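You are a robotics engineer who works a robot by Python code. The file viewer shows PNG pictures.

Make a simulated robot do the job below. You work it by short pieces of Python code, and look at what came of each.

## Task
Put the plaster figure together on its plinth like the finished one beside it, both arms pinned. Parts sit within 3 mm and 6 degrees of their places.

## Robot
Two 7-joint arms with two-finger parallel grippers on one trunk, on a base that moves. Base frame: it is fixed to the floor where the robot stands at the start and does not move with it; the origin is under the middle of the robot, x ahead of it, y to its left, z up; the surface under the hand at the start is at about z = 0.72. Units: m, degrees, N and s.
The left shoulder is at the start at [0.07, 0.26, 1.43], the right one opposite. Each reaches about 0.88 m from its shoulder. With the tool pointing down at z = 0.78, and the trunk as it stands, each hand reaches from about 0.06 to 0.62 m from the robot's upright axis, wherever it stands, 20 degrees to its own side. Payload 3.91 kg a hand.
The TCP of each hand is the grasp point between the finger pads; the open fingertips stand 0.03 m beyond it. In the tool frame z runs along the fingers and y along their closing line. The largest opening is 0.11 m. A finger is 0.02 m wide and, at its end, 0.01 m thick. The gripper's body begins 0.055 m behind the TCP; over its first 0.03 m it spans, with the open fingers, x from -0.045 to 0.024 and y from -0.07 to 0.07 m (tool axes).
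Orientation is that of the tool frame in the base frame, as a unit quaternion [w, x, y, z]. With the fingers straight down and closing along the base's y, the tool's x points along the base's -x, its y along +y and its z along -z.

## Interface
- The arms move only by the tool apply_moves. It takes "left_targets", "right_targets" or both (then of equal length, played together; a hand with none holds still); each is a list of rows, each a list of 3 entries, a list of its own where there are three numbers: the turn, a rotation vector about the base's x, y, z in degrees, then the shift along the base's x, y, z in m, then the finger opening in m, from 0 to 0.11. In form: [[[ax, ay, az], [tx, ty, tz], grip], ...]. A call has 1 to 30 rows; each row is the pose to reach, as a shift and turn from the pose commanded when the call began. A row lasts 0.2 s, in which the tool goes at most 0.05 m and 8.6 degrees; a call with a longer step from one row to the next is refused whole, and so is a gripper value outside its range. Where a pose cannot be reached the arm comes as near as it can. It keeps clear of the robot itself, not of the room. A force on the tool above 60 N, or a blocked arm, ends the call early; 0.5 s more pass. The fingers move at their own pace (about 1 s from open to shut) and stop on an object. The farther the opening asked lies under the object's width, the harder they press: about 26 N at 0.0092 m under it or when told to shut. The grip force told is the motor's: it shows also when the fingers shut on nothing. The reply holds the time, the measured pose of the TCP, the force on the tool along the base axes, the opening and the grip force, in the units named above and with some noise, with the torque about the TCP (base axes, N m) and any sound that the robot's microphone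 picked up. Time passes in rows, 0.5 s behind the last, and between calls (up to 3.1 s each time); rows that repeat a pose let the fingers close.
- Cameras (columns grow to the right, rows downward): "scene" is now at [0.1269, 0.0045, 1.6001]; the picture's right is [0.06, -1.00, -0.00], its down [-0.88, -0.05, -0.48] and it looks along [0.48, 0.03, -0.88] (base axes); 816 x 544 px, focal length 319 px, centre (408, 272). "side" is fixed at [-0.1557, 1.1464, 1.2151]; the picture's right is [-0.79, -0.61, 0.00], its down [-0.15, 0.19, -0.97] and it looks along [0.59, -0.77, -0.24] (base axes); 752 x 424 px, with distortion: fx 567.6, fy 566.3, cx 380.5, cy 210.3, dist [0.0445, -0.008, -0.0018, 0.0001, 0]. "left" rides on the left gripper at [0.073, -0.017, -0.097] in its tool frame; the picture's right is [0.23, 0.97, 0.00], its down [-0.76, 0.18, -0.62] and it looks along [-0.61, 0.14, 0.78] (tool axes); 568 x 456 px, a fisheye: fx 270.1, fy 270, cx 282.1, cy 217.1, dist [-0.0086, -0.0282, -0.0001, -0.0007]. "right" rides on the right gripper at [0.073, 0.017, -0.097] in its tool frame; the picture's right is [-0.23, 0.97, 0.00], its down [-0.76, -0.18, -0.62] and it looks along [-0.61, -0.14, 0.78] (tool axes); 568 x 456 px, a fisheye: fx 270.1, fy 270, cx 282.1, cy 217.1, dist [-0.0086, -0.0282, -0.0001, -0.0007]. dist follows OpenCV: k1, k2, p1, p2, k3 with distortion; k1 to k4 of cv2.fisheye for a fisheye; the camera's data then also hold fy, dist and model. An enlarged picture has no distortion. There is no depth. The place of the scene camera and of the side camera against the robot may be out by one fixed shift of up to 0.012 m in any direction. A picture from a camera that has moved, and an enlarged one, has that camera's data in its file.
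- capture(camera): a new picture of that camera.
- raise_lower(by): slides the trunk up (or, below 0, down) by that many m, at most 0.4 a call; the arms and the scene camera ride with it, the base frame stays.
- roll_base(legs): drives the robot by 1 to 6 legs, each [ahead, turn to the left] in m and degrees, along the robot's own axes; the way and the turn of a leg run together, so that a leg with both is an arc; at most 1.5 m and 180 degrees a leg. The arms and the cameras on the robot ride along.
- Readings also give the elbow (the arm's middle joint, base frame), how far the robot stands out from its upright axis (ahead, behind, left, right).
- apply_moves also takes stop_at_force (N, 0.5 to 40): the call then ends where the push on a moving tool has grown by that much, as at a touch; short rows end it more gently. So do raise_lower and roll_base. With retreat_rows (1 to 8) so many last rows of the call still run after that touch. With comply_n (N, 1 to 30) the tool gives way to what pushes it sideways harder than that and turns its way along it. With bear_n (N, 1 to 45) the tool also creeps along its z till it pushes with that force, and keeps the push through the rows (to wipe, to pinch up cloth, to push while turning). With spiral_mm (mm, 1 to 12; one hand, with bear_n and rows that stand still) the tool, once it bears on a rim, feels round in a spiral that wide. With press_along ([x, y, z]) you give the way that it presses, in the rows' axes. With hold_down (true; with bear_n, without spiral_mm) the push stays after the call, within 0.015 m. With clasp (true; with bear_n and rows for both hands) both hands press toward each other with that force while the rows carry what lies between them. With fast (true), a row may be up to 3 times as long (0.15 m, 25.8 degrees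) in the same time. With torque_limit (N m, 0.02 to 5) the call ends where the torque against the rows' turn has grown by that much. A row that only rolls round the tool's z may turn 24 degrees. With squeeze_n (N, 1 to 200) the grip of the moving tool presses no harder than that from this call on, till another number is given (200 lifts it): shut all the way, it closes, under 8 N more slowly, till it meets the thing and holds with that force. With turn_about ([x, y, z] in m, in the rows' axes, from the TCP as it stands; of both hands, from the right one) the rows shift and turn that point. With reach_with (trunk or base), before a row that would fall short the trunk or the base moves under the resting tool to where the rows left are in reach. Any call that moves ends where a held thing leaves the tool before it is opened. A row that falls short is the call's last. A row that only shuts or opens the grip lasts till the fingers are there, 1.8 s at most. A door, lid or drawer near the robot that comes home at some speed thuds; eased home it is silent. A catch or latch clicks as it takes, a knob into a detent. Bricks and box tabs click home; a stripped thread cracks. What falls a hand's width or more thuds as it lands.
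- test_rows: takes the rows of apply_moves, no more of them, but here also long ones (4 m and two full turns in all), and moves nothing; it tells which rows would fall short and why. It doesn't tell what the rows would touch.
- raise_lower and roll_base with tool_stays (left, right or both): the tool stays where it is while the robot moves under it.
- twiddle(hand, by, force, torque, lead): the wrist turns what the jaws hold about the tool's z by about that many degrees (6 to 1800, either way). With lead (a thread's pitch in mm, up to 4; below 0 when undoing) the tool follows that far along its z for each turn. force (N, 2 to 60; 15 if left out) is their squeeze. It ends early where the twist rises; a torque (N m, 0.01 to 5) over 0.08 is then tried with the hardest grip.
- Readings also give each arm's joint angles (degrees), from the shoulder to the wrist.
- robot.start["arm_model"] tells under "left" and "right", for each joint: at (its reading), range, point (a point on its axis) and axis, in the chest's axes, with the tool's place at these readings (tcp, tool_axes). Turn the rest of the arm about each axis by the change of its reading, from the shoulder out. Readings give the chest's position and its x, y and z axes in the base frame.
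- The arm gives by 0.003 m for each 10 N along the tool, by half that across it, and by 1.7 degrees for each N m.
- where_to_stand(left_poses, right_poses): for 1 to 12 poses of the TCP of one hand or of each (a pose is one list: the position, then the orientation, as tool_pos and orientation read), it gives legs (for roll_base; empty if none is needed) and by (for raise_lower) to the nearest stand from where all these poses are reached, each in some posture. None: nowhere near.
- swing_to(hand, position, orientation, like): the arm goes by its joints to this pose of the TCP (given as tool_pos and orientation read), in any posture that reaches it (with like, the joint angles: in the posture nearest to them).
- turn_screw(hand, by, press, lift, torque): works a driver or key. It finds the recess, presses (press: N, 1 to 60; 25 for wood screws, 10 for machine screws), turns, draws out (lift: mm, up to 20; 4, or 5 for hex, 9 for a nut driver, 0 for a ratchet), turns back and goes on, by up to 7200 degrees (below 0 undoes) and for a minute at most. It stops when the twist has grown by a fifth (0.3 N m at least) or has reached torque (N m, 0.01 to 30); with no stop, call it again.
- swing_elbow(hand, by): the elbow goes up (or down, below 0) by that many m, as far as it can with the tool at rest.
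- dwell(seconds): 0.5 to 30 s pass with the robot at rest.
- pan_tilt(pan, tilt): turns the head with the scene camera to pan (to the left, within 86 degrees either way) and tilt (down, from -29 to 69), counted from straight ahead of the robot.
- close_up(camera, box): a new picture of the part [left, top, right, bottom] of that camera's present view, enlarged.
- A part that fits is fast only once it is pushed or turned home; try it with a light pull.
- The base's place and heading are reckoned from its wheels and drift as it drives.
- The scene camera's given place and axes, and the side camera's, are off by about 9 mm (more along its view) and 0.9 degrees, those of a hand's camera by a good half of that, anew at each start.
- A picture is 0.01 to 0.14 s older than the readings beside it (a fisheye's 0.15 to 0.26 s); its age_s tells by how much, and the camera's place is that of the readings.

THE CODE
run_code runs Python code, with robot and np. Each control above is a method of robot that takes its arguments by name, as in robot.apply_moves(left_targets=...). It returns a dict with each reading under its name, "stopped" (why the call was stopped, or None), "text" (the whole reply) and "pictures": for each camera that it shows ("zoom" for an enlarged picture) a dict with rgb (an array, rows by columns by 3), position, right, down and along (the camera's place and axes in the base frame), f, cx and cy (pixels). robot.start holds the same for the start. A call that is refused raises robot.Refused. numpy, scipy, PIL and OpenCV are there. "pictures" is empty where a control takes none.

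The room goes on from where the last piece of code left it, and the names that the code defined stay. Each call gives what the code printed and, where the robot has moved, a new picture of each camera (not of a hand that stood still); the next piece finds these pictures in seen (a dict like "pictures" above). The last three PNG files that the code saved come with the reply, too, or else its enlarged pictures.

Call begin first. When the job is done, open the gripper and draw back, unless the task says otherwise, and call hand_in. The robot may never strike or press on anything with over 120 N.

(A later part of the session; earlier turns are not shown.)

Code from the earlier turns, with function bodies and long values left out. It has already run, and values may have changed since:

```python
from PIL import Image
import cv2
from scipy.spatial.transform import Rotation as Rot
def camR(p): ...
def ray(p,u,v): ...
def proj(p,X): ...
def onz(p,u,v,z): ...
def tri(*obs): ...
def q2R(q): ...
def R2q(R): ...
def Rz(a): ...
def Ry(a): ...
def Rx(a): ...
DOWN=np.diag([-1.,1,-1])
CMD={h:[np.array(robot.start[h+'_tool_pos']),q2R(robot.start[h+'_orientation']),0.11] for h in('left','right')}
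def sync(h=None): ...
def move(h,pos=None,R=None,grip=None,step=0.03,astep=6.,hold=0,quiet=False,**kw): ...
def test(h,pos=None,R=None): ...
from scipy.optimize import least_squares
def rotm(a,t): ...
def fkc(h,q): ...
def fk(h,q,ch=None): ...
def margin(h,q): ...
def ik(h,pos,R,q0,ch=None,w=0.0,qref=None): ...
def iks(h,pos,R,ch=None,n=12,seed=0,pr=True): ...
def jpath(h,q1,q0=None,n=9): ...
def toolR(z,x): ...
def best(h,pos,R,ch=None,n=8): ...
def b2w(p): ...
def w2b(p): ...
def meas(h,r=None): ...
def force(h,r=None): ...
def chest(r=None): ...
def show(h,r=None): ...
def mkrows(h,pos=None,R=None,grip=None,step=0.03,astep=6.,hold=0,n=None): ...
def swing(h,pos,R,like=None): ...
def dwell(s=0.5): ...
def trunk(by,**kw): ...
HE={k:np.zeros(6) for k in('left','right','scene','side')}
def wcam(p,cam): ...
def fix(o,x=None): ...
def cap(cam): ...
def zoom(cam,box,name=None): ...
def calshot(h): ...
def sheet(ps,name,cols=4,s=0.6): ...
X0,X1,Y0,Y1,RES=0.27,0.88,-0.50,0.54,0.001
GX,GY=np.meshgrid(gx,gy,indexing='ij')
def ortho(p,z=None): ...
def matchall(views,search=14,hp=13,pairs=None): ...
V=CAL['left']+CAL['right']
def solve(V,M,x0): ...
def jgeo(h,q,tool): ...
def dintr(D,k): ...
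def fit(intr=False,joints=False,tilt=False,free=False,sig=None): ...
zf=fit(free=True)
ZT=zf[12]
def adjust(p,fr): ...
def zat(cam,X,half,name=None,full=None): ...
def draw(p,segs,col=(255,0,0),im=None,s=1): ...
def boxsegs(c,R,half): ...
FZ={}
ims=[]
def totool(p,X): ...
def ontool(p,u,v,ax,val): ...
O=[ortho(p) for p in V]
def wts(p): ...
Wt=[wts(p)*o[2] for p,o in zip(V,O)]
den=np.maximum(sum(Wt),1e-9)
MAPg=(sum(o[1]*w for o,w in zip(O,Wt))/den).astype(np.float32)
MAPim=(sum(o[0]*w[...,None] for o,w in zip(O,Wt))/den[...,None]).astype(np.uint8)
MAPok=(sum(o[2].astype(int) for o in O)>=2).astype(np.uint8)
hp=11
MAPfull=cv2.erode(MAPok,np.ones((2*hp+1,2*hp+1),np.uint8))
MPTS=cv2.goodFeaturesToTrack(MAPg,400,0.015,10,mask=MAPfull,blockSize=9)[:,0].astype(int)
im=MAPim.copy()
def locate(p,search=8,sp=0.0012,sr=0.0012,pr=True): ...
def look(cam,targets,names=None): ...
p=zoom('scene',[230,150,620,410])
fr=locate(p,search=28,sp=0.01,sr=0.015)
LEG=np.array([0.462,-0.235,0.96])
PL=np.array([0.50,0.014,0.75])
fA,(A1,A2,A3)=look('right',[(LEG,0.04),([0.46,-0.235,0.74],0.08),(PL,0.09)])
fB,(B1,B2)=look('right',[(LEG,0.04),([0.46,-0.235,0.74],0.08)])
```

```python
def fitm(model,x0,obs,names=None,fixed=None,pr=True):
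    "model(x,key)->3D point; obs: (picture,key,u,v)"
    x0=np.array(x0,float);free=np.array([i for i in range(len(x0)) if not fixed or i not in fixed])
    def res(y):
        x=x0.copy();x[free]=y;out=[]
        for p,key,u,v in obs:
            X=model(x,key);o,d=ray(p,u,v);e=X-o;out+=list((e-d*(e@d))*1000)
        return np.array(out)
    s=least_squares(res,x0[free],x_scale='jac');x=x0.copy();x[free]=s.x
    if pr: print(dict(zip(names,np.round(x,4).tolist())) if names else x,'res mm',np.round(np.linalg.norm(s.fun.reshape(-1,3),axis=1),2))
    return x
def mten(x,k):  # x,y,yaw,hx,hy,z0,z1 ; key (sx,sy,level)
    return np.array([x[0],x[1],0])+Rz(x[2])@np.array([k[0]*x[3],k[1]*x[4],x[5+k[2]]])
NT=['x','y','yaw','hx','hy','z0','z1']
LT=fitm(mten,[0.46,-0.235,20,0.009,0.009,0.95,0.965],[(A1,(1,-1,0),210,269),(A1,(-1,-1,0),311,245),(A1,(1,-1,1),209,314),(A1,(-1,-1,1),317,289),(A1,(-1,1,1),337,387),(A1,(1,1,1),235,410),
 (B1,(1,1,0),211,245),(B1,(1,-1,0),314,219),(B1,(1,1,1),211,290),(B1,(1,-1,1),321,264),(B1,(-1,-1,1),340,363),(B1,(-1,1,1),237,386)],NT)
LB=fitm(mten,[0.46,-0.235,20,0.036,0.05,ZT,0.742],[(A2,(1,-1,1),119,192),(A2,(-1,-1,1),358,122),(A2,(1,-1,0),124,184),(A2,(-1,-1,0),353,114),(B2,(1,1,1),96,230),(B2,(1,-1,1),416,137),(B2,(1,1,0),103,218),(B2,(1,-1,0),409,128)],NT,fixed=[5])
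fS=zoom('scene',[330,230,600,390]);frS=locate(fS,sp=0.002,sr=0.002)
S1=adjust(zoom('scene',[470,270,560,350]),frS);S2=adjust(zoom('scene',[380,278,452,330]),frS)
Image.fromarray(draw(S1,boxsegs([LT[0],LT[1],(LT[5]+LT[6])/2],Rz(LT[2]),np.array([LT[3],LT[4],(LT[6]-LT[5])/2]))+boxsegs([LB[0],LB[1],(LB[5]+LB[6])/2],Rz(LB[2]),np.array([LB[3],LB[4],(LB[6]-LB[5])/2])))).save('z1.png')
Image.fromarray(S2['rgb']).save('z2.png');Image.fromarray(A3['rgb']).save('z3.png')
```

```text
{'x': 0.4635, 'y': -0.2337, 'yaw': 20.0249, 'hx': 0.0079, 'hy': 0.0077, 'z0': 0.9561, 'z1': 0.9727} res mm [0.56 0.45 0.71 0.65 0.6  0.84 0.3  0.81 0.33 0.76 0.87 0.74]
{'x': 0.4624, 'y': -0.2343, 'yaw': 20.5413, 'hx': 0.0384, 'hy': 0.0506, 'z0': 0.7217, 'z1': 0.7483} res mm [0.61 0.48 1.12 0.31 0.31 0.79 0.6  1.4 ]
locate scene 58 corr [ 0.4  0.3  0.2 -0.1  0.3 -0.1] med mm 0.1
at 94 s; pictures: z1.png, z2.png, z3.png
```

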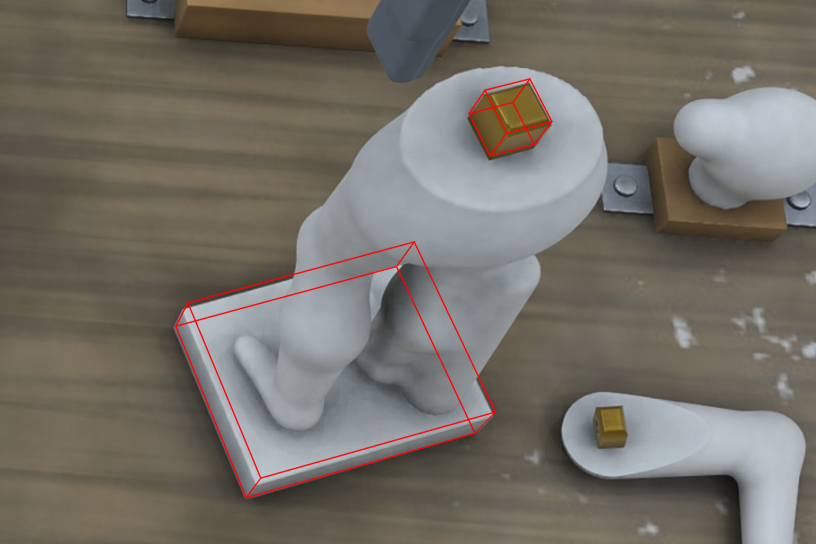

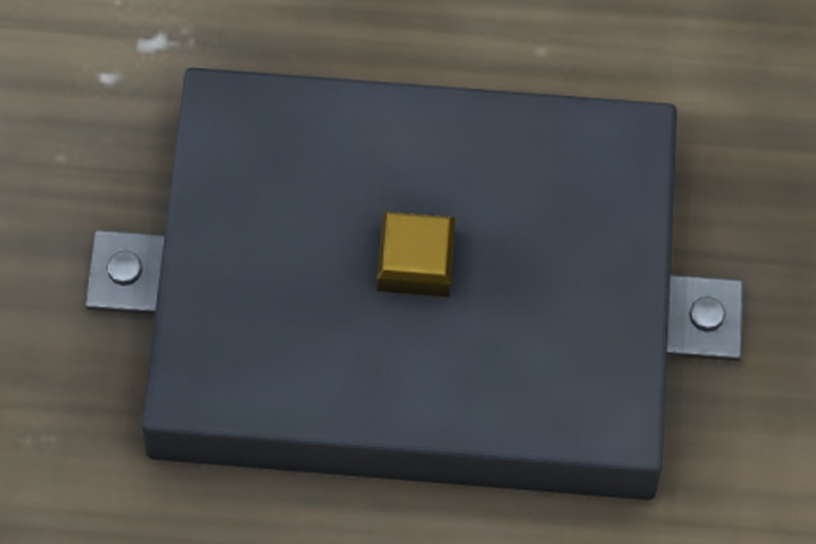

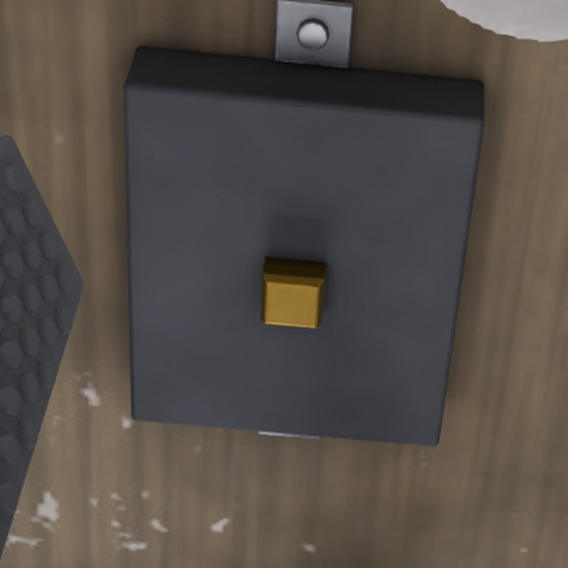

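```python
PB=fitm(mten,[0.5,0.014,0,0.053,0.068,ZT,0.742],[(S2,(1,1,1),186,68),(S2,(1,-1,1),677,103),(S2,(-1,-1,1),661,469),(S2,(-1,1,1),143,427),(S2,(-1,1,0),147,459),(S2,(-1,-1,0),656,499),
 (A3,(1,-1,1),125,86),(A3,(-1,-1,1),484,121),(A3,(-1,1,1),438,445),(A3,(1,1,1),132,418),(A3,(1,-1,0),137,46),(A3,(-1,-1,0),483,81)],NT)
PT=fitm(mten,[0.5,0.014,0,0.01,0.01,0.742,0.75],[(S2,(-1,1,1),376,278),(S2,(-1,-1,1),452,285),(S2,(1,-1,1),455,217),(S2,(1,1,1),383,212),(S2,(-1,1,0),377,292),(S2,(-1,-1,0),450,297),
 (A3,(1,-1,0),265,257),(A3,(-1,-1,0),326,262),(A3,(1,-1,1),263,273),(A3,(-1,-1,1),326,278),(A3,(-1,1,1),321,328),(A3,(1,1,1),262,323)],NT)
# left hand looks at the finished figure
Rv=toolR([0.55,-0.55,-0.25],[0,0,1])
print(best('left',[0.60,0.30,1.03],Rv));test('left',[0.60,0.30,1.03],Rv)
z=zoom('scene',[365,85,445,165],'z1.png')
```

```text
{'x': 0.4995, 'y': 0.0131, 'yaw': 0.1501, 'hx': 0.0541, 'hy': 0.069, 'z0': 0.7253, 'z1': 0.7481} res mm [0.33 0.52 0.14 0.41 0.44 0.46 0.62 0.34 0.48 0.79 0.13 0.11]
{'x': 0.4993, 'y': 0.0132, 'yaw': 0.5195, 'hx': 0.0099, 'hy': 0.0101, 'z0': 0.7495, 'z1': 0.7583} res mm [0.26 0.26 0.3  0.32 0.18 0.21 0.22 0.27 0.17 0.48 0.28 0.37]
(53, [45.0, 53.0, -82.0, 84.0, 6.0, 14.0, -119.0])
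every row is in reach
at 94 s; pictures: scene, side, z1.png
```

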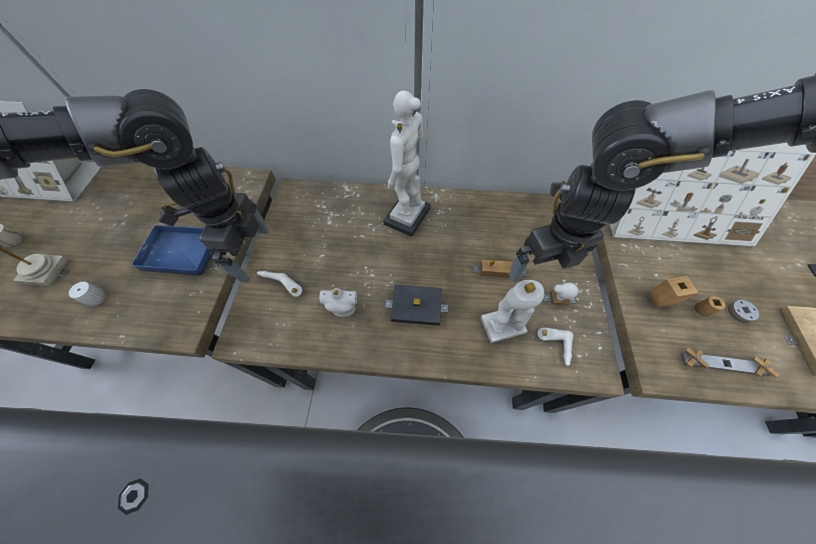

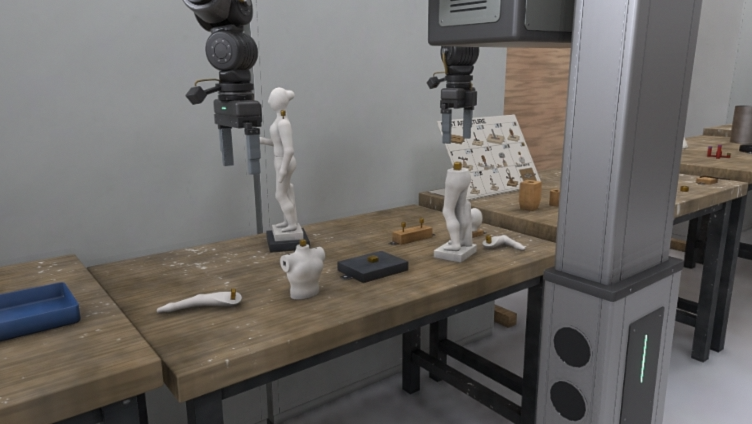

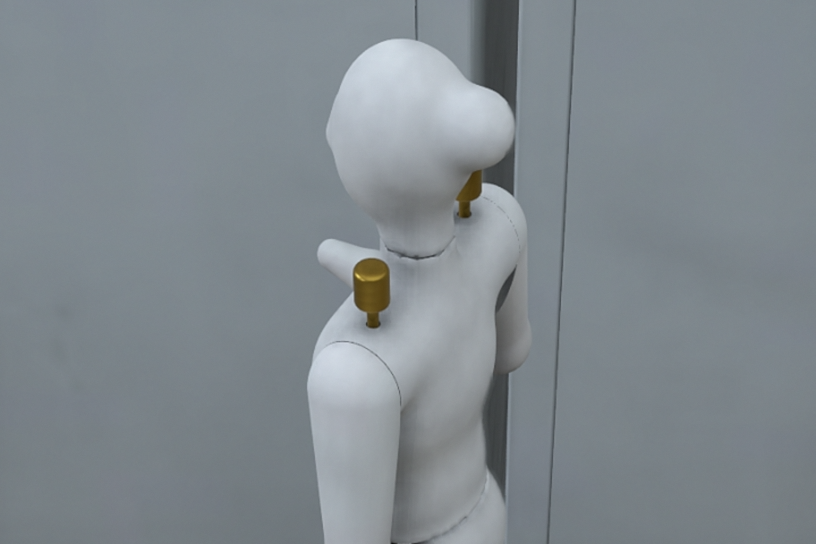

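```python
REF=np.array([0.805,0.075,0.])
Rv=toolR([0.45,-0.85,0.1],[0,0,1])
test('left',[0.68,0.34,1.05],Rv)
r=move('left',[0.68,0.34,1.05],Rv,astep=8);dwell(0.5)
fC,(C1,C2,C3)=look('left',[(REF+[0,0,1.10],0.075),(REF+[0,0,0.96],0.14),(REF+[0,0,0.76],0.10)])
sheet([C1,C2,C3],'s.png',cols=3,s=1)
```

```text
left hand would fall short: row 21 (row 21: the arm is stretched; short by 0.006 m and 4.0 degrees; the last pose is in reach with the trunk moved by -0.15 m; with reach_with the robot looks for a place from which the rows are in reach)
  !! stopped None err 0.0045 3.7
left t 99.0 pos [0.6757 0.3403 1.049 ] x [-0.005  0.095  0.995] z [ 0.508 -0.857  0.085] F [ 0.7  0.8 -0.1] T [ 0.01 -0.04  0.  ] open 0.11 gf 0.1 J [  52.   22.  -69.    8.   -1.   84. -123.] stop None
   > left hand out of reach, approached as far as the arm can: row 21 (row 21: the arm is stretched; short by 0.006 m and 4.0 degrees)
locate: few 0
at 99 s; pictures: scene, left, side, s.png
```

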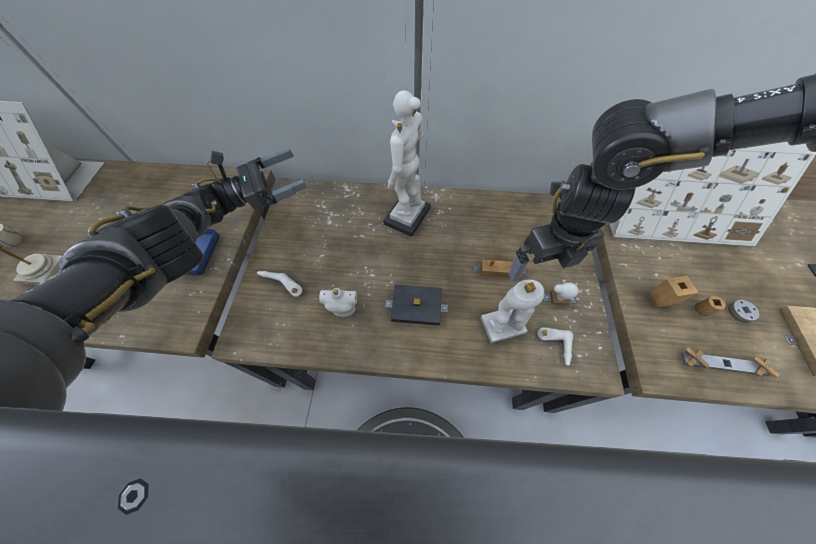

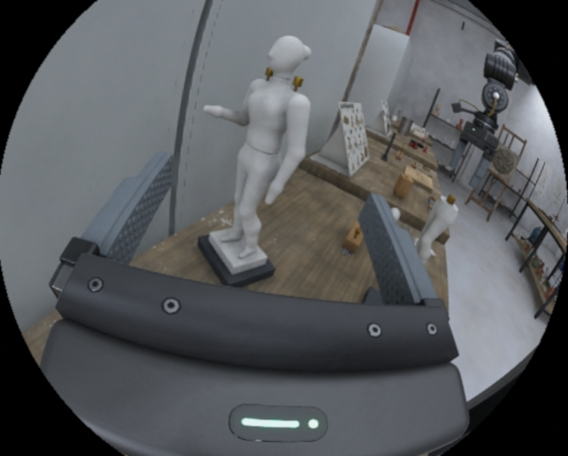

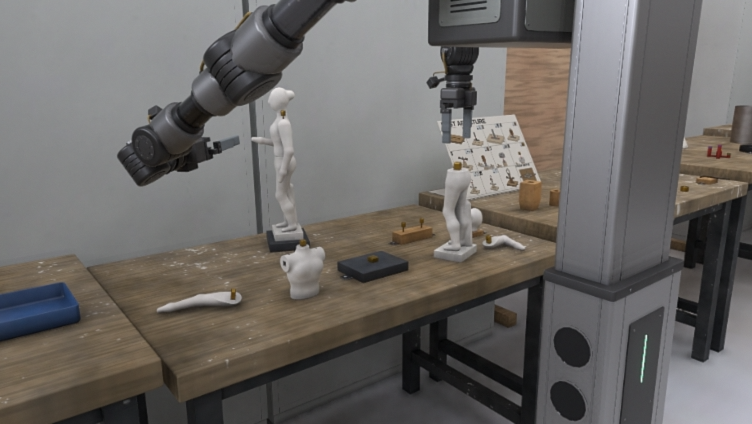

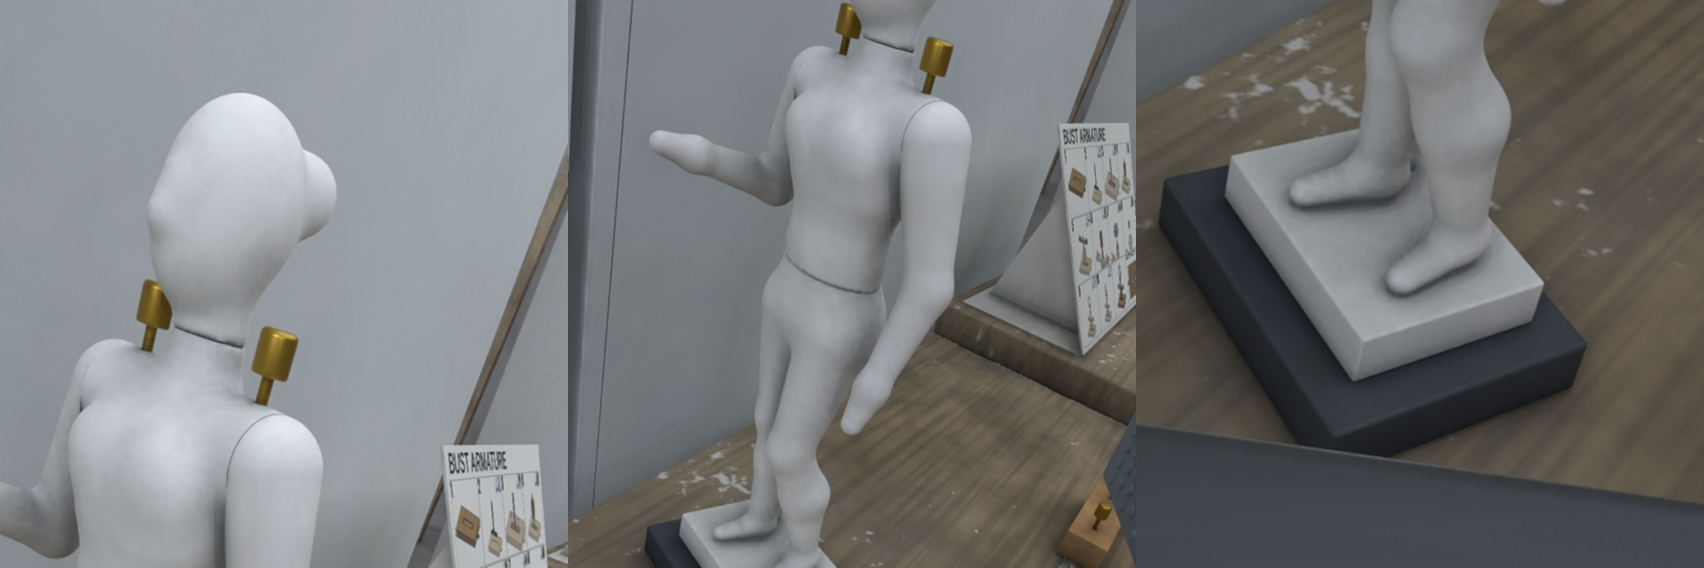

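```python
print('ref L pin top',tri((C1,279,333),(z,371,265)),'hole',tri((C1,262,403),(z,373,325)))
print('ref R hole',tri((C1,147,350),(z,464,215)),'head top',tri((C1,240,95),(z,403,45)))
sync('left')
TOR=np.array([0.472,0.222,0.835])
r=move('left',[0.60,0.34,1.05],None)
r=move('left',[0.47,0.25,0.95],Rz(-90)@Ry(-10)@DOWN,astep=8);dwell(0.5)
fD,(D1,)=look('left',[(TOR+[0,0,-0.03],0.075)])
r=move('left',[0.46,0.225,0.93],Rz(-180)@DOWN,astep=8);dwell(0.5)
fE,(E1,E2)=look('left',[(TOR+[0,0,-0.02],0.065),(TOR,0.025)])
sheet([D1,E1,E2],'s.png',cols=3,s=1)
```

```text
ref L pin top (array([0.8001, 0.0818, 1.101 ]), array([0.0008, 0.0008])) hole (array([0.7988, 0.0818, 1.079 ]), array([0., 0.]))
ref R hole (array([0.8634, 0.0545, 1.0787]), array([0.0001, 0.0001])) head top (array([0.8382, 0.0734, 1.1579]), array([0.0006, 0.0006]))
left t 100.8 pos [0.6001 0.3393 1.05  ] x [-0.004  0.099  0.995] z [ 0.512 -0.854  0.087] F [-0.4  0.7 -0.4] T [-0.02  0.03  0.03] open 0.11 gf 0.0 J [  37.   44.  -64.   56.    7.   60. -120.] stop None
left t 105.2 pos [0.4689 0.2505 0.95  ] x [-0.006  0.985 -0.171] z [-0.003 -0.171 -0.985] F [-0.1 -0.4  0.1] T [-0.01  0.02  0.01] open 0.11 gf 0.0 J [ 48.  35. -62.  90. -83. -26.  41.] stop None
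locate left 54 corr [-2.1  0.4 -0.1 -1.  -0.  -0.1] med mm 0.07
left t 108.6 pos [0.4588 0.2254 0.9298] x [ 1.    -0.001  0.009] z [ 0.009  0.007 -1.   ] F [ 0.5 -0.5  0.1] T [ 0.03 -0.04 -0.01] open 0.11 gf 0.1 J [  67.   28. -101.   92.  -69.  -22.  -30.] stop None
locate left 22 corr [ 0.  -0.2 -0.1  0.4 -0.5 -1.4] med mm 0.05
at 109 s; pictures: scene, left, side, s.png
```

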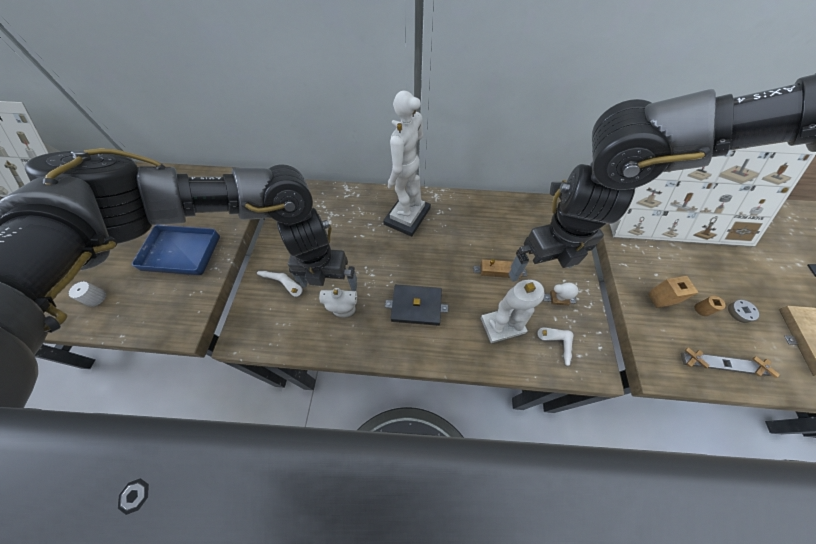

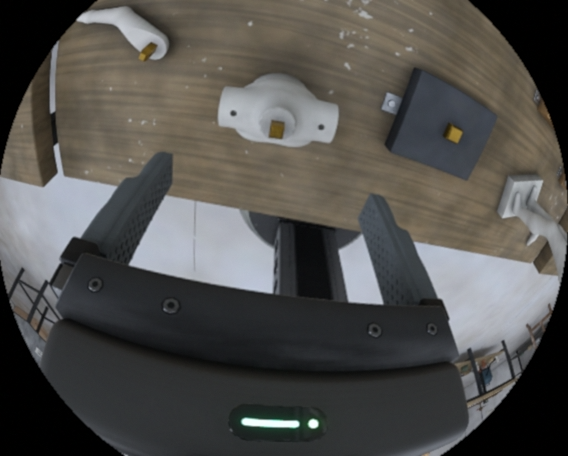

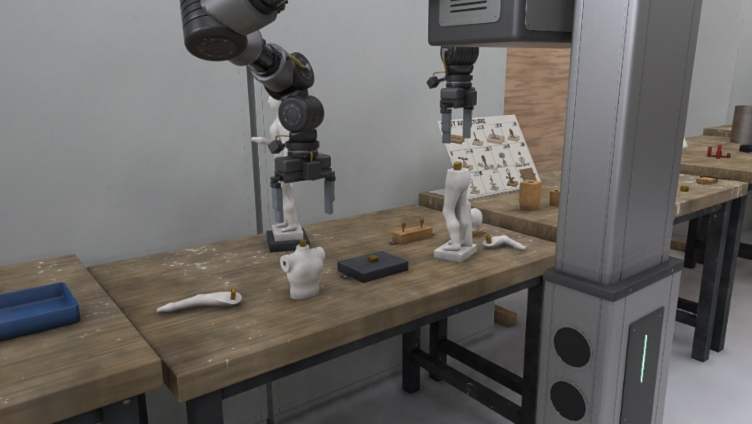

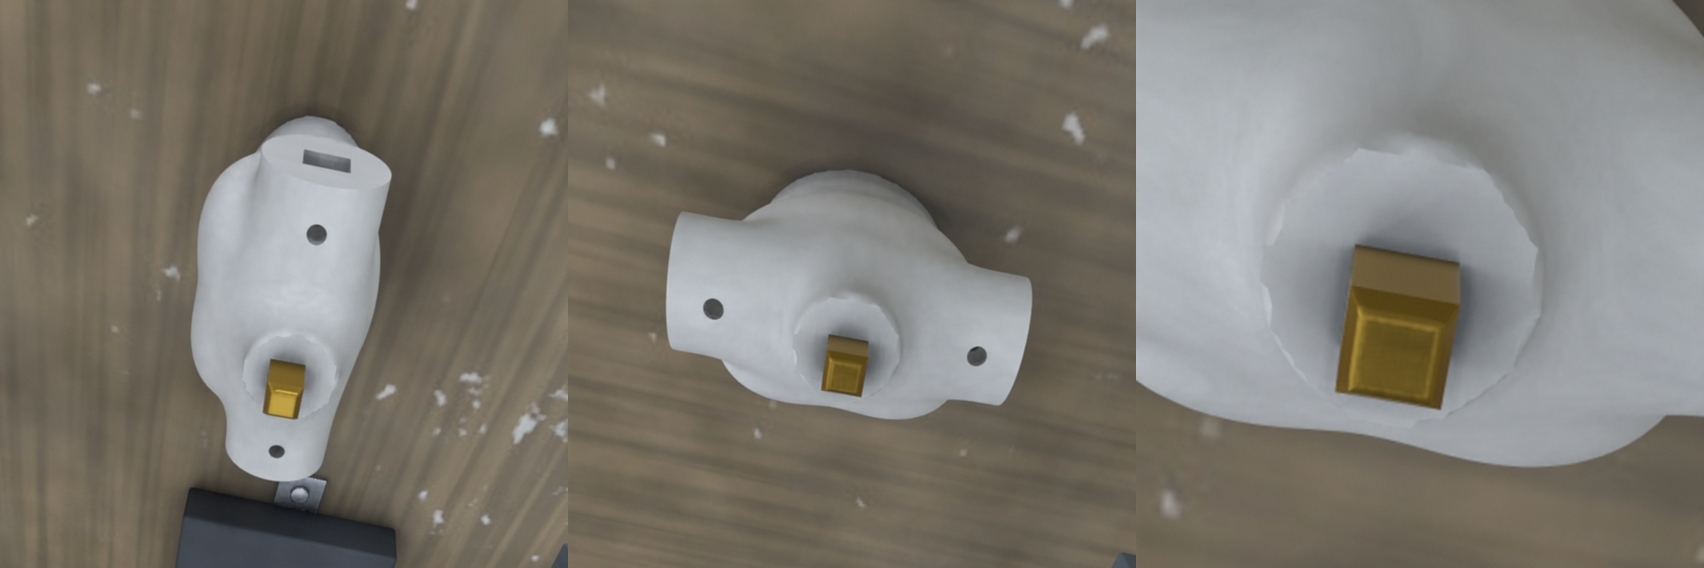

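```python
TT=fitm(mten,[0.47,0.222,0,0.005,0.005,0.83,0.845],[(D1,(-1,1,0),271,359),(D1,(1,1,0),305,364),(D1,(-1,1,1),268,387),(D1,(1,1,1),302,392),(D1,(1,-1,1),296,419),(D1,(-1,-1,1),263,414),
 (E2,(1,1,0),220,245),(E2,(1,-1,0),324,263),(E2,(1,1,1),214,287),(E2,(1,-1,1),324,305),(E2,(-1,-1,1),305,409),(E2,(-1,1,1),199,391)],NT)
hA=tri((D1,316.5,234.5),(E1,145,309));hB=tri((D1,277,451),(E1,408.5,356));print(hA,hB,np.degrees(np.arctan2(-(hA[0]-hB[0])[0],(hA[0]-hB[0])[1])),np.linalg.norm(hA[0]-hB[0]))
print('stub edges',[onz(E1,u,v,hA[0][2]-0.016) for u,v in[(113,212),(103,350),(462,280),(433,405)]])
# left hand to a viewing pose beside the plinth
r=move('left',[0.47,0.27,0.97],Rz(-90)@Ry(-10)@DOWN,astep=8)
test('right',[0.4635,-0.2337,1.06],Rz(110)@DOWN)
r=move('right',[0.4635,-0.2337,1.06],Rz(110.2)@DOWN,astep=8)
r=move('right',[0.4635,-0.2337,1.025],Rz(20.2)@DOWN,grip=0.04,astep=8);dwell(0.7)
fF,(F1,)=look('right',[([0.4635,-0.2337,0.975],0.04)])
Image.fromarray(F1['rgb']).save('z1.png');show('right')
```

```text
{'x': 0.4721, 'y': 0.2241, 'yaw': 2.8942, 'hx': 0.0046, 'hy': 0.0048, 'z0': 0.8358, 'z1': 0.8488} res mm [0.23 0.68 0.53 0.27 0.74 0.53 0.53 0.57 0.12 0.27 0.5  0.47]
(array([0.4719, 0.2591, 0.8235]), array([0.0006, 0.0006])) (array([0.4761, 0.1896, 0.824 ]), array([0.0005, 0.0005])) 3.460130095635166 0.06964992132207438
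stub edges [array([0.4885, 0.2715, 0.8075]), array([0.4523, 0.2711, 0.8075]), array([0.4936, 0.1781, 0.8075]), array([0.4585, 0.1738, 0.8075])]
left t 111.9 pos [0.4691 0.2698 0.9705] x [-0.006  0.985 -0.172] z [-0.004 -0.172 -0.985] F [ 0.1 -0.3 -0.5] T [-0.01  0.02 -0.02] open 0.11 gf 0.0 J [ 60.  40. -81.  95. -73. -16.  47.] stop None
every row is in reach
right t 114.8 pos [ 0.4628 -0.2335  1.0575] x [ 0.346 -0.938  0.   ] z [ 0.  0. -1.] F [-0.1  0.6 -0.6] T [-0.   -0.03  0.01] open 0.1101 gf 0.1 J [  93.   34. -118.  113.  -65.   -8.   58.] stop None
right t 118.5 pos [ 0.4635 -0.2339  1.0244] x [-0.936 -0.352  0.002] z [-0.002 -0.001 -1.   ] F [-0.4  0.6 -0.3] T [-0.04  0.02  0.03] open 0.0399 gf 0.2 J [  85.   35. -111.  109.  -68.  -12.  143.] stop None
locate right 16 corr [ 1.2  0.2 -0.5 -0.4 -0.4  0.3] med mm 0.13
right t 119.2 pos [ 0.4637 -0.2338  1.0242] x [-0.938 -0.346  0.002] z [-0.002 -0.001 -1.   ] F [0.6 0.3 1.3] T [-0.01 -0.02  0.01] open 0.0399 gf 0.1 J [  84.   35. -111.  109.  -68.  -12.  144.] stop None
at 119 s; pictures: scene, right, left, side, z1.png
```

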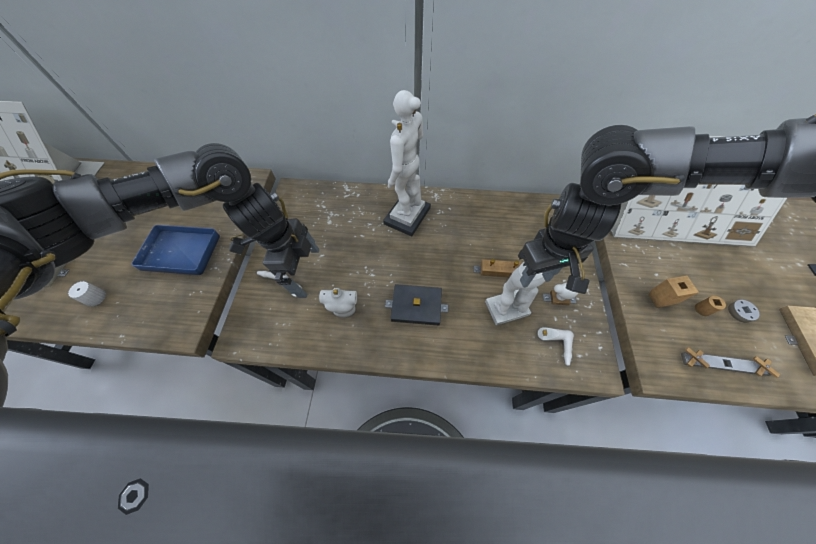

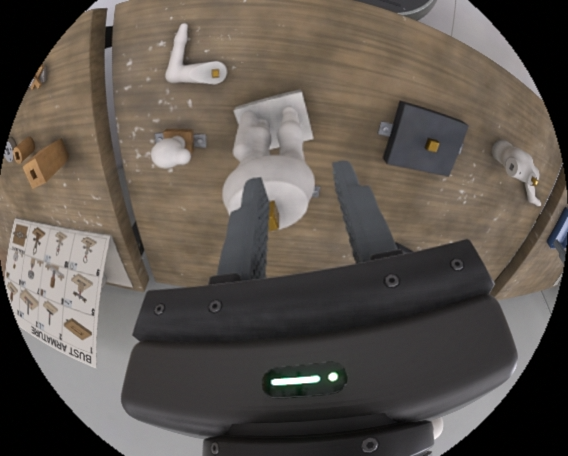

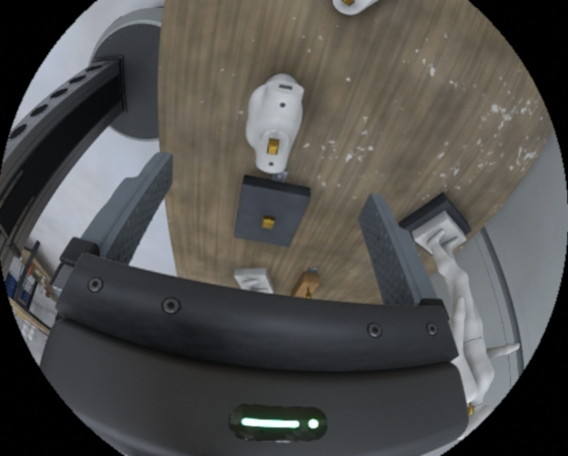

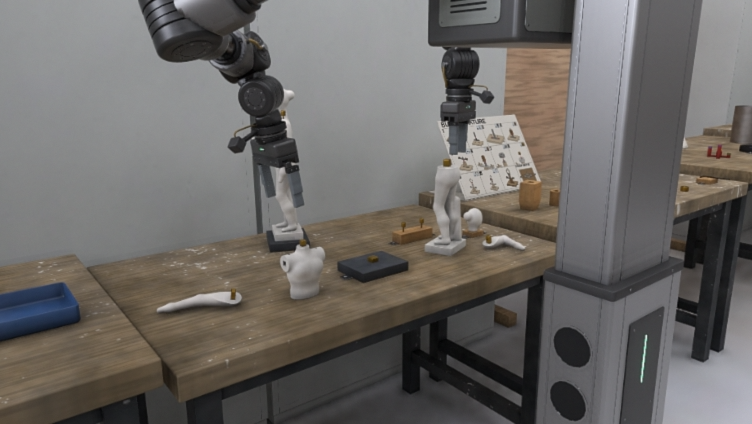

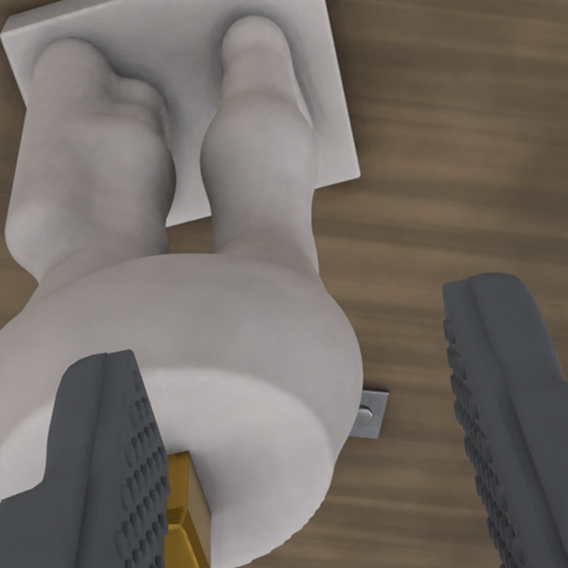

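```python
print(r['text'])
r=move('right',[0.49,-0.24,1.06],None,grip=0.11);dwell(1.0)
fG,(G1,G2)=look('right',[([0.505,-0.245,0.965],0.04),([0.505,-0.245,0.74],0.08)])
fS=zoom('scene',[330,230,600,390]);frS=locate(fS,sp=0.002,sr=0.002)
Image.fromarray(fS['rgb']).save('z2.png')
sheet([G1,G2],'s.png',cols=2,s=1)
```

```text
time: 118.5
left_tool_pos: [0.7095, 0.3604, 0.9702]
left_orientation: [0.05, 0.789, 0.608, -0.07]
left_wrist_force: [-0.1, -0.2, 0.5]
left_ft_torque: [-0.01, 0.01, -0.04]
left_opening: 0.11
left_grasp_force: 0.1
left_joint angles: [61.1, 40.5, -82.4, 95.1, -72.3, -15.8, 47.1]
left_elbow: [0.6281, 0.6132, 1.2769]
right_tool_pos: [0.5737, -0.1247, 1.0244]
right_orientation: [-0.001, -0.049, 0.999, 0.0]
right_wrist_force: [-0.2, 0.7, -0.3]
right_ft_torque: [-0.03, 0.03, 0.03]
right_opening: 0.0399
right_grasp_force: 0.2
right_joint angles: [84.6, 35.2, -111.1, 108.9, -68.3, -11.8, 143.4]
right_elbow: [0.4659, -0.3098, 1.3817]
right joints allow a turn about the tool's z of: [30.0, -320.0]
trunk travel left (down, up): [-0.934, 0.006]
robot x, y, heading: [0.1865, 0.2212, -13.3]
stands out: [0.557, 0.284, 0.556, 0.529]
chest position: [0.1879, 0.2238, 1.4245]
chest axes: [[0.9733, -0.2295, -0.0002], [0.2295, 0.9733, -0.0001], [0.0002, 0.0001, 1.0]]
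head pan, tilt: [3.5, 61.5]
stops so far: 1
right t 120.1 pos [ 0.4904 -0.2385  1.0599] x [-0.938 -0.346  0.002] z [-0.003  0.001 -1.   ] F [-0.5  0.1  0.8] T [ 0.   -0.01 -0.01] open 0.1098 gf 0.1 J [  90.   35. -111.  107.  -70.   -6.  142.] stop None
locate right 17 corr [ 0.2  0.7 -0.2 -0.4 -1.1  0.1] med mm 0.1
locate scene 57 corr [ 0.2  0.6  0.1 -0.3 -0.1 -0.1] med mm 0.11
at 121 s; pictures: scene, right, side, z2.png, s.png
```

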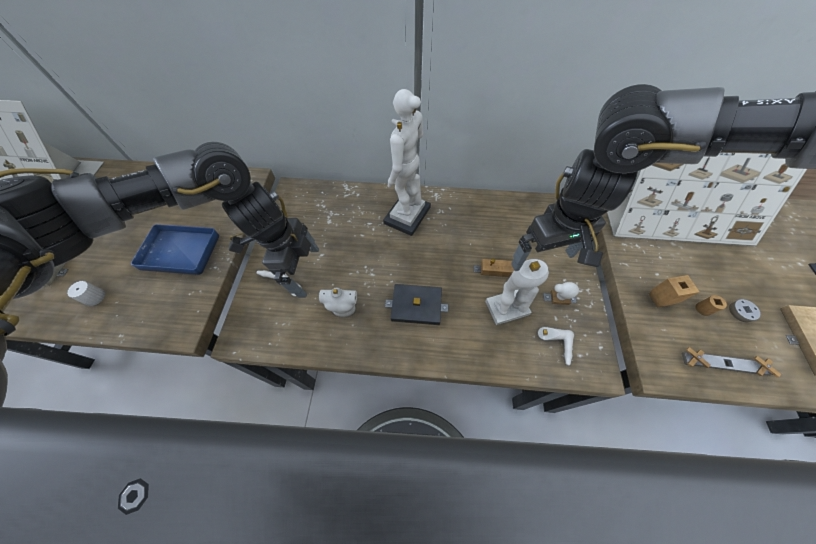

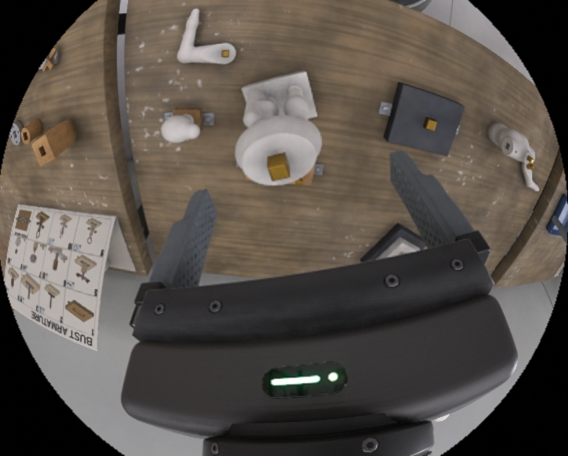

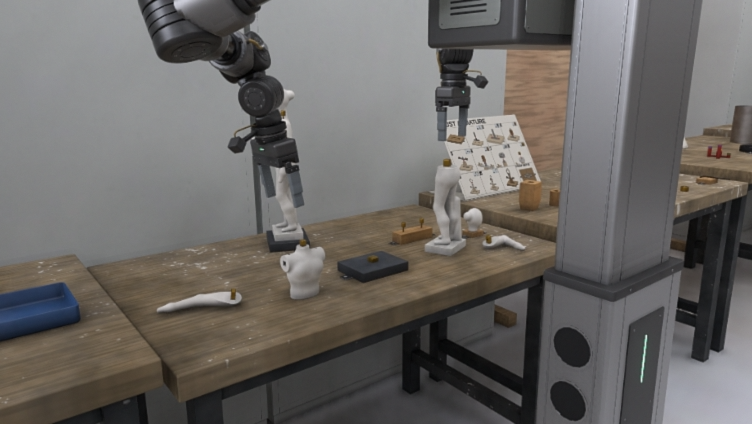

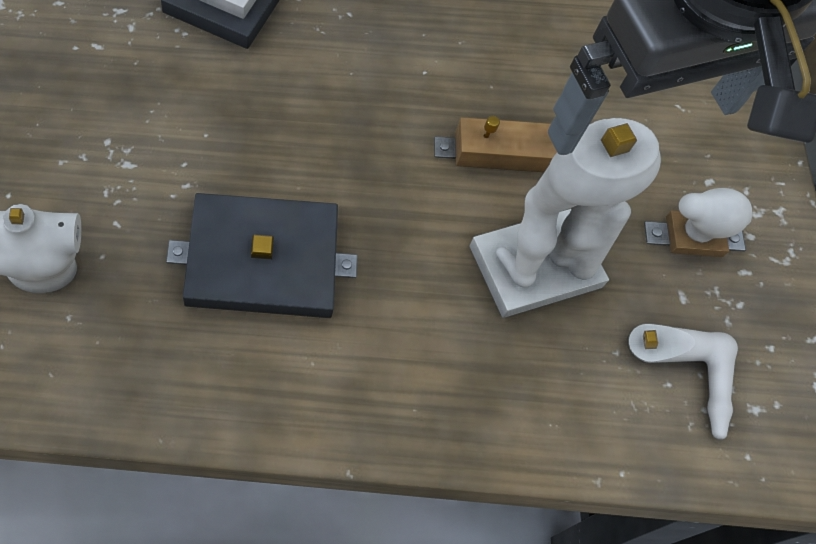

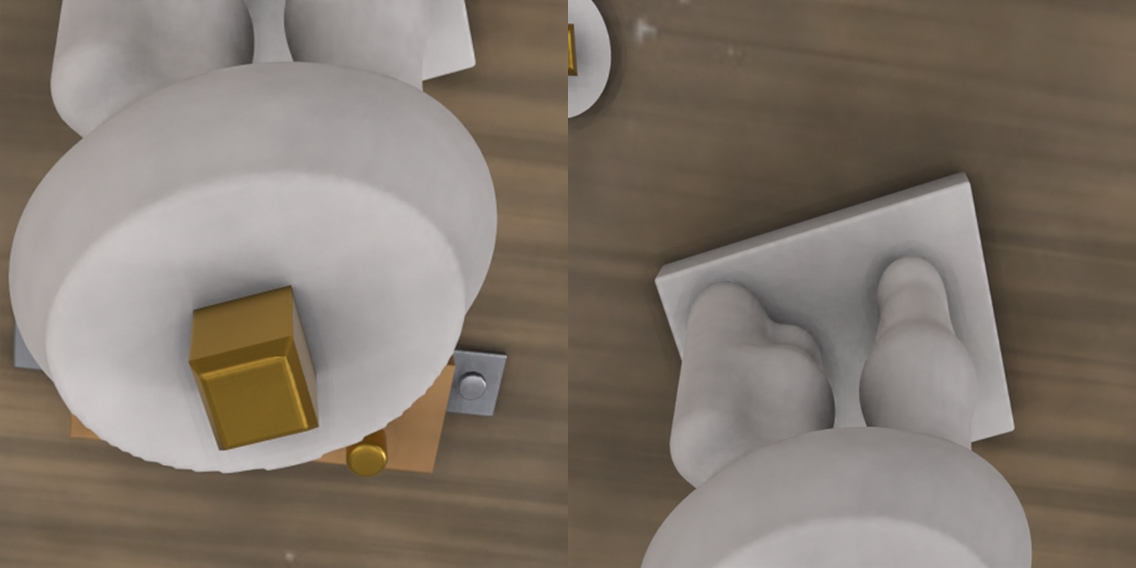

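```python
obsG=[(G1,(-1,-1,0),193,311),(G1,(-1,1,0),291,286),(G1,(-1,-1,1),189,361),(G1,(-1,1,1),294,335),(G1,(1,1,1),318,427),(G1,(1,-1,1),222,451)]
LT2=fitm(mten,[0.5,-0.245,20,0.008,0.008,0.9561,0.9727],obsG,NT,fixed=[5])
LB2=fitm(mten,[0.5,-0.245,20,0.038,0.05,0.723,0.746],[(G2,(-1,-1,1),87,279),(G2,(-1,1,1),402,182),(G2,(1,1,1),446,429),(G2,(-1,-1,0),94,264),(G2,(-1,1,0),396,171),(fS,(1,1,1),471,238),(fS,(-1,1,1),506,311),(fS,(-1,-1,1),608,280),(fS,(-1,1,0),502,318)],NT)
S1=adjust(zoom('scene',[515,245,560,285]),frS)
Image.fromarray(draw(S1,boxsegs([LT2[0],LT2[1],(LT2[5]+LT2[6])/2],Rz(LT2[2]),np.array([LT2[3],LT2[4],(LT2[6]-LT2[5])/2])))).save('z1.png')
```

```text
{'x': 0.5167, 'y': -0.2474, 'yaw': 22.2593, 'hx': 0.008, 'hy': 0.0079, 'z0': 0.9561, 'z1': 0.9724} res mm [0.14 0.02 0.07 0.24 0.23 0.21]
{'x': 0.5165, 'y': -0.2476, 'yaw': 22.2221, 'hx': 0.0388, 'hy': 0.0518, 'z0': 0.7225, 'z1': 0.7408} res mm [0.66 1.2  0.78 0.35 0.49 0.95 0.53 0.84 1.04]
at 121 s; pictures: z1.png
```

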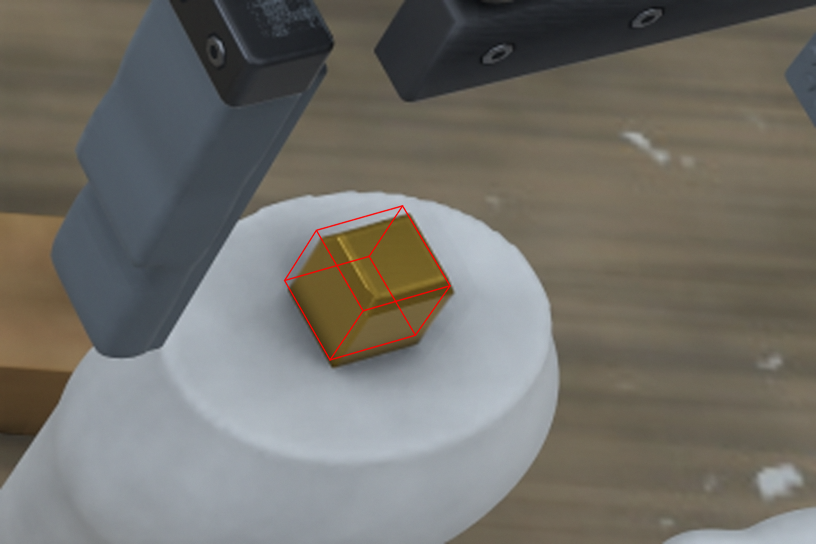

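```python
def tenonsegs(x): return boxsegs([x[0],x[1],(x[5]+x[6])/2],Rz(x[2]),np.array([x[3],x[4],(x[6]-x[5])/2]))
r=move('right',[0.516,-0.2476,1.05],Rz(22.2)@DOWN,grip=0.045)
r=move('right',[0.516,-0.2476,1.015],step=0.01);dwell(1.0)
fF,(F1,)=look('right',[([0.5165,-0.2476,0.975],0.04)])
Image.fromarray(draw(F1,tenonsegs(LT2))).save('z1.png');show('right')
```

```text
right t 122.4 pos [ 0.5167 -0.2472  1.0493] x [-0.926 -0.376 -0.004] z [ 0.004  0.001 -1.   ] F [0.2 0.6 0.3] T [0.02 0.01 0.03] open 0.0445 gf 0.0 J [  89.   35. -111.  100.  -69.   -5.  134.] stop None
right t 123.5 pos [ 0.5156 -0.2469  1.0145] x [-0.926 -0.376 -0.004] z [ 0.004  0.001 -1.   ] F [-0.1  0.3 -0.2] T [-0.01 -0.01  0.  ] open 0.0445 gf 0.0 J [  85.   34. -112.   96.  -66.   -7.  132.] stop None
locate right 19 corr [ 1.   1.1 -0.7 -0.4 -0.8  0.9] med mm 0.16
right t 124.5 pos [ 0.5151 -0.247   1.0147] x [-0.926 -0.376 -0.004] z [ 0.004  0.001 -1.   ] F [-0.4  0.5 -0.2] T [ 0.01 -0.01 -0.01] open 0.0445 gf 0.0 J [  85.   34. -112.   96.  -66.   -7.  132.] stop None
at 125 s; pictures: scene, right, side, z1.png
```

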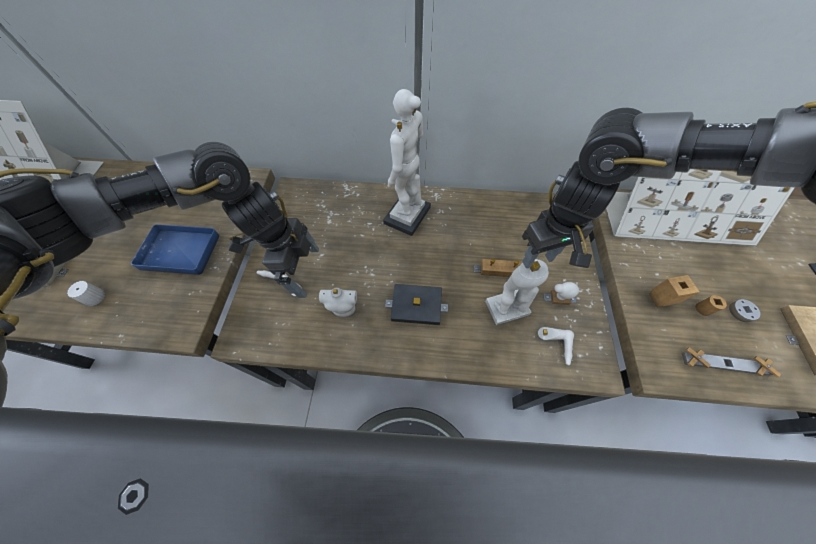

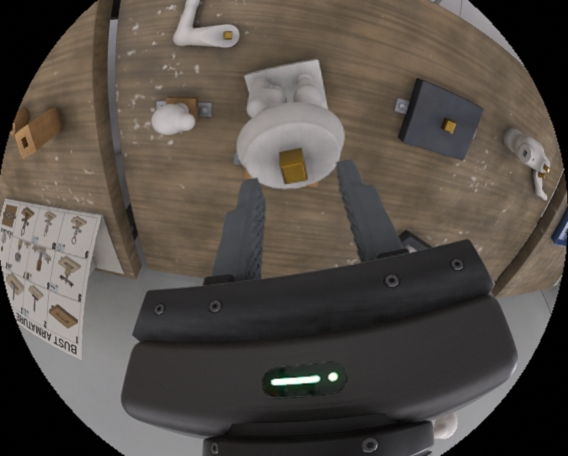

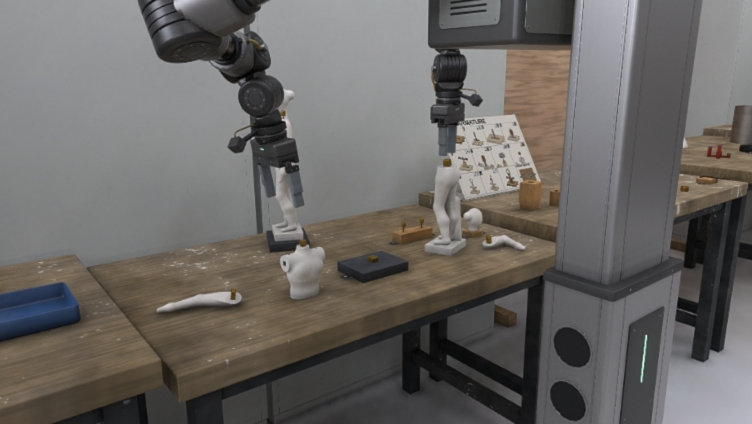

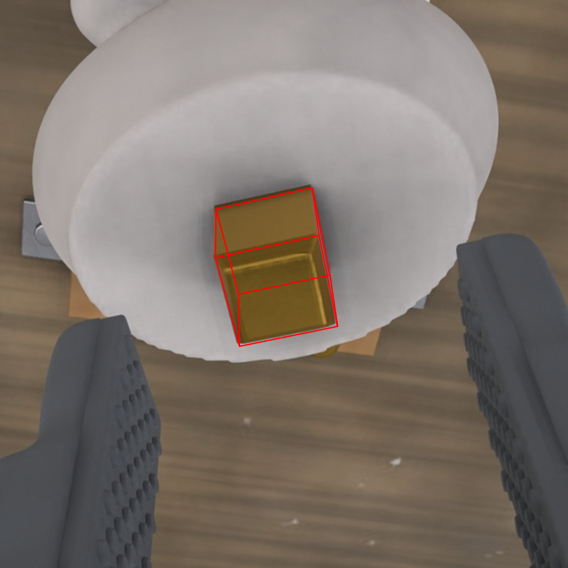

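```python
r=move('right',CMD['right'][0]+[0.0002,-0.0020,0],Rz(22.2)@DOWN,grip=0.03)
r=move('right',[*CMD['right'][0][:2],0.9865],step=0.01,stop_at_force=3)
dwell(0.5);show('right')
fF,(F1,)=look('right',[([0.5165,-0.2476,0.97],0.03)])
Image.fromarray(draw(F1,tenonsegs(LT2))).save('z1.png')
```

```text
right t 125.3 pos [ 0.5163 -0.25    1.0157] x [-0.926 -0.376 -0.004] z [ 0.004  0.001 -1.   ] F [ 0.4  0.5 -0.4] T [ 0.03 -0.    0.  ] open 0.0303 gf 0.1 J [  85.   34. -112.   96.  -66.   -7.  131.] stop None
right t 127.0 pos [ 0.5154 -0.2494  0.9861] x [-0.926 -0.376 -0.004] z [ 0.004  0.001 -1.   ] F [-0.7  0.   0. ] T [0.01 0.01 0.01] open 0.0303 gf 0.0 J [  82.   33. -114.   94.  -62.   -8.  130.] stop None
right t 127.5 pos [ 0.5157 -0.2495  0.9857] x [-0.926 -0.376 -0.004] z [ 0.004  0.001 -1.   ] F [-0.5 -0.3 -0.5] T [-0.02  0.01  0.03] open 0.0303 gf 0.1 J [  82.   33. -114.   93.  -62.   -8.  130.] stop None
locate right 14 corr [-0.1  1.  -0.6 -0.4 -0.5 -0.5] med mm 0.13
at 128 s; pictures: scene, right, side, z1.png
```

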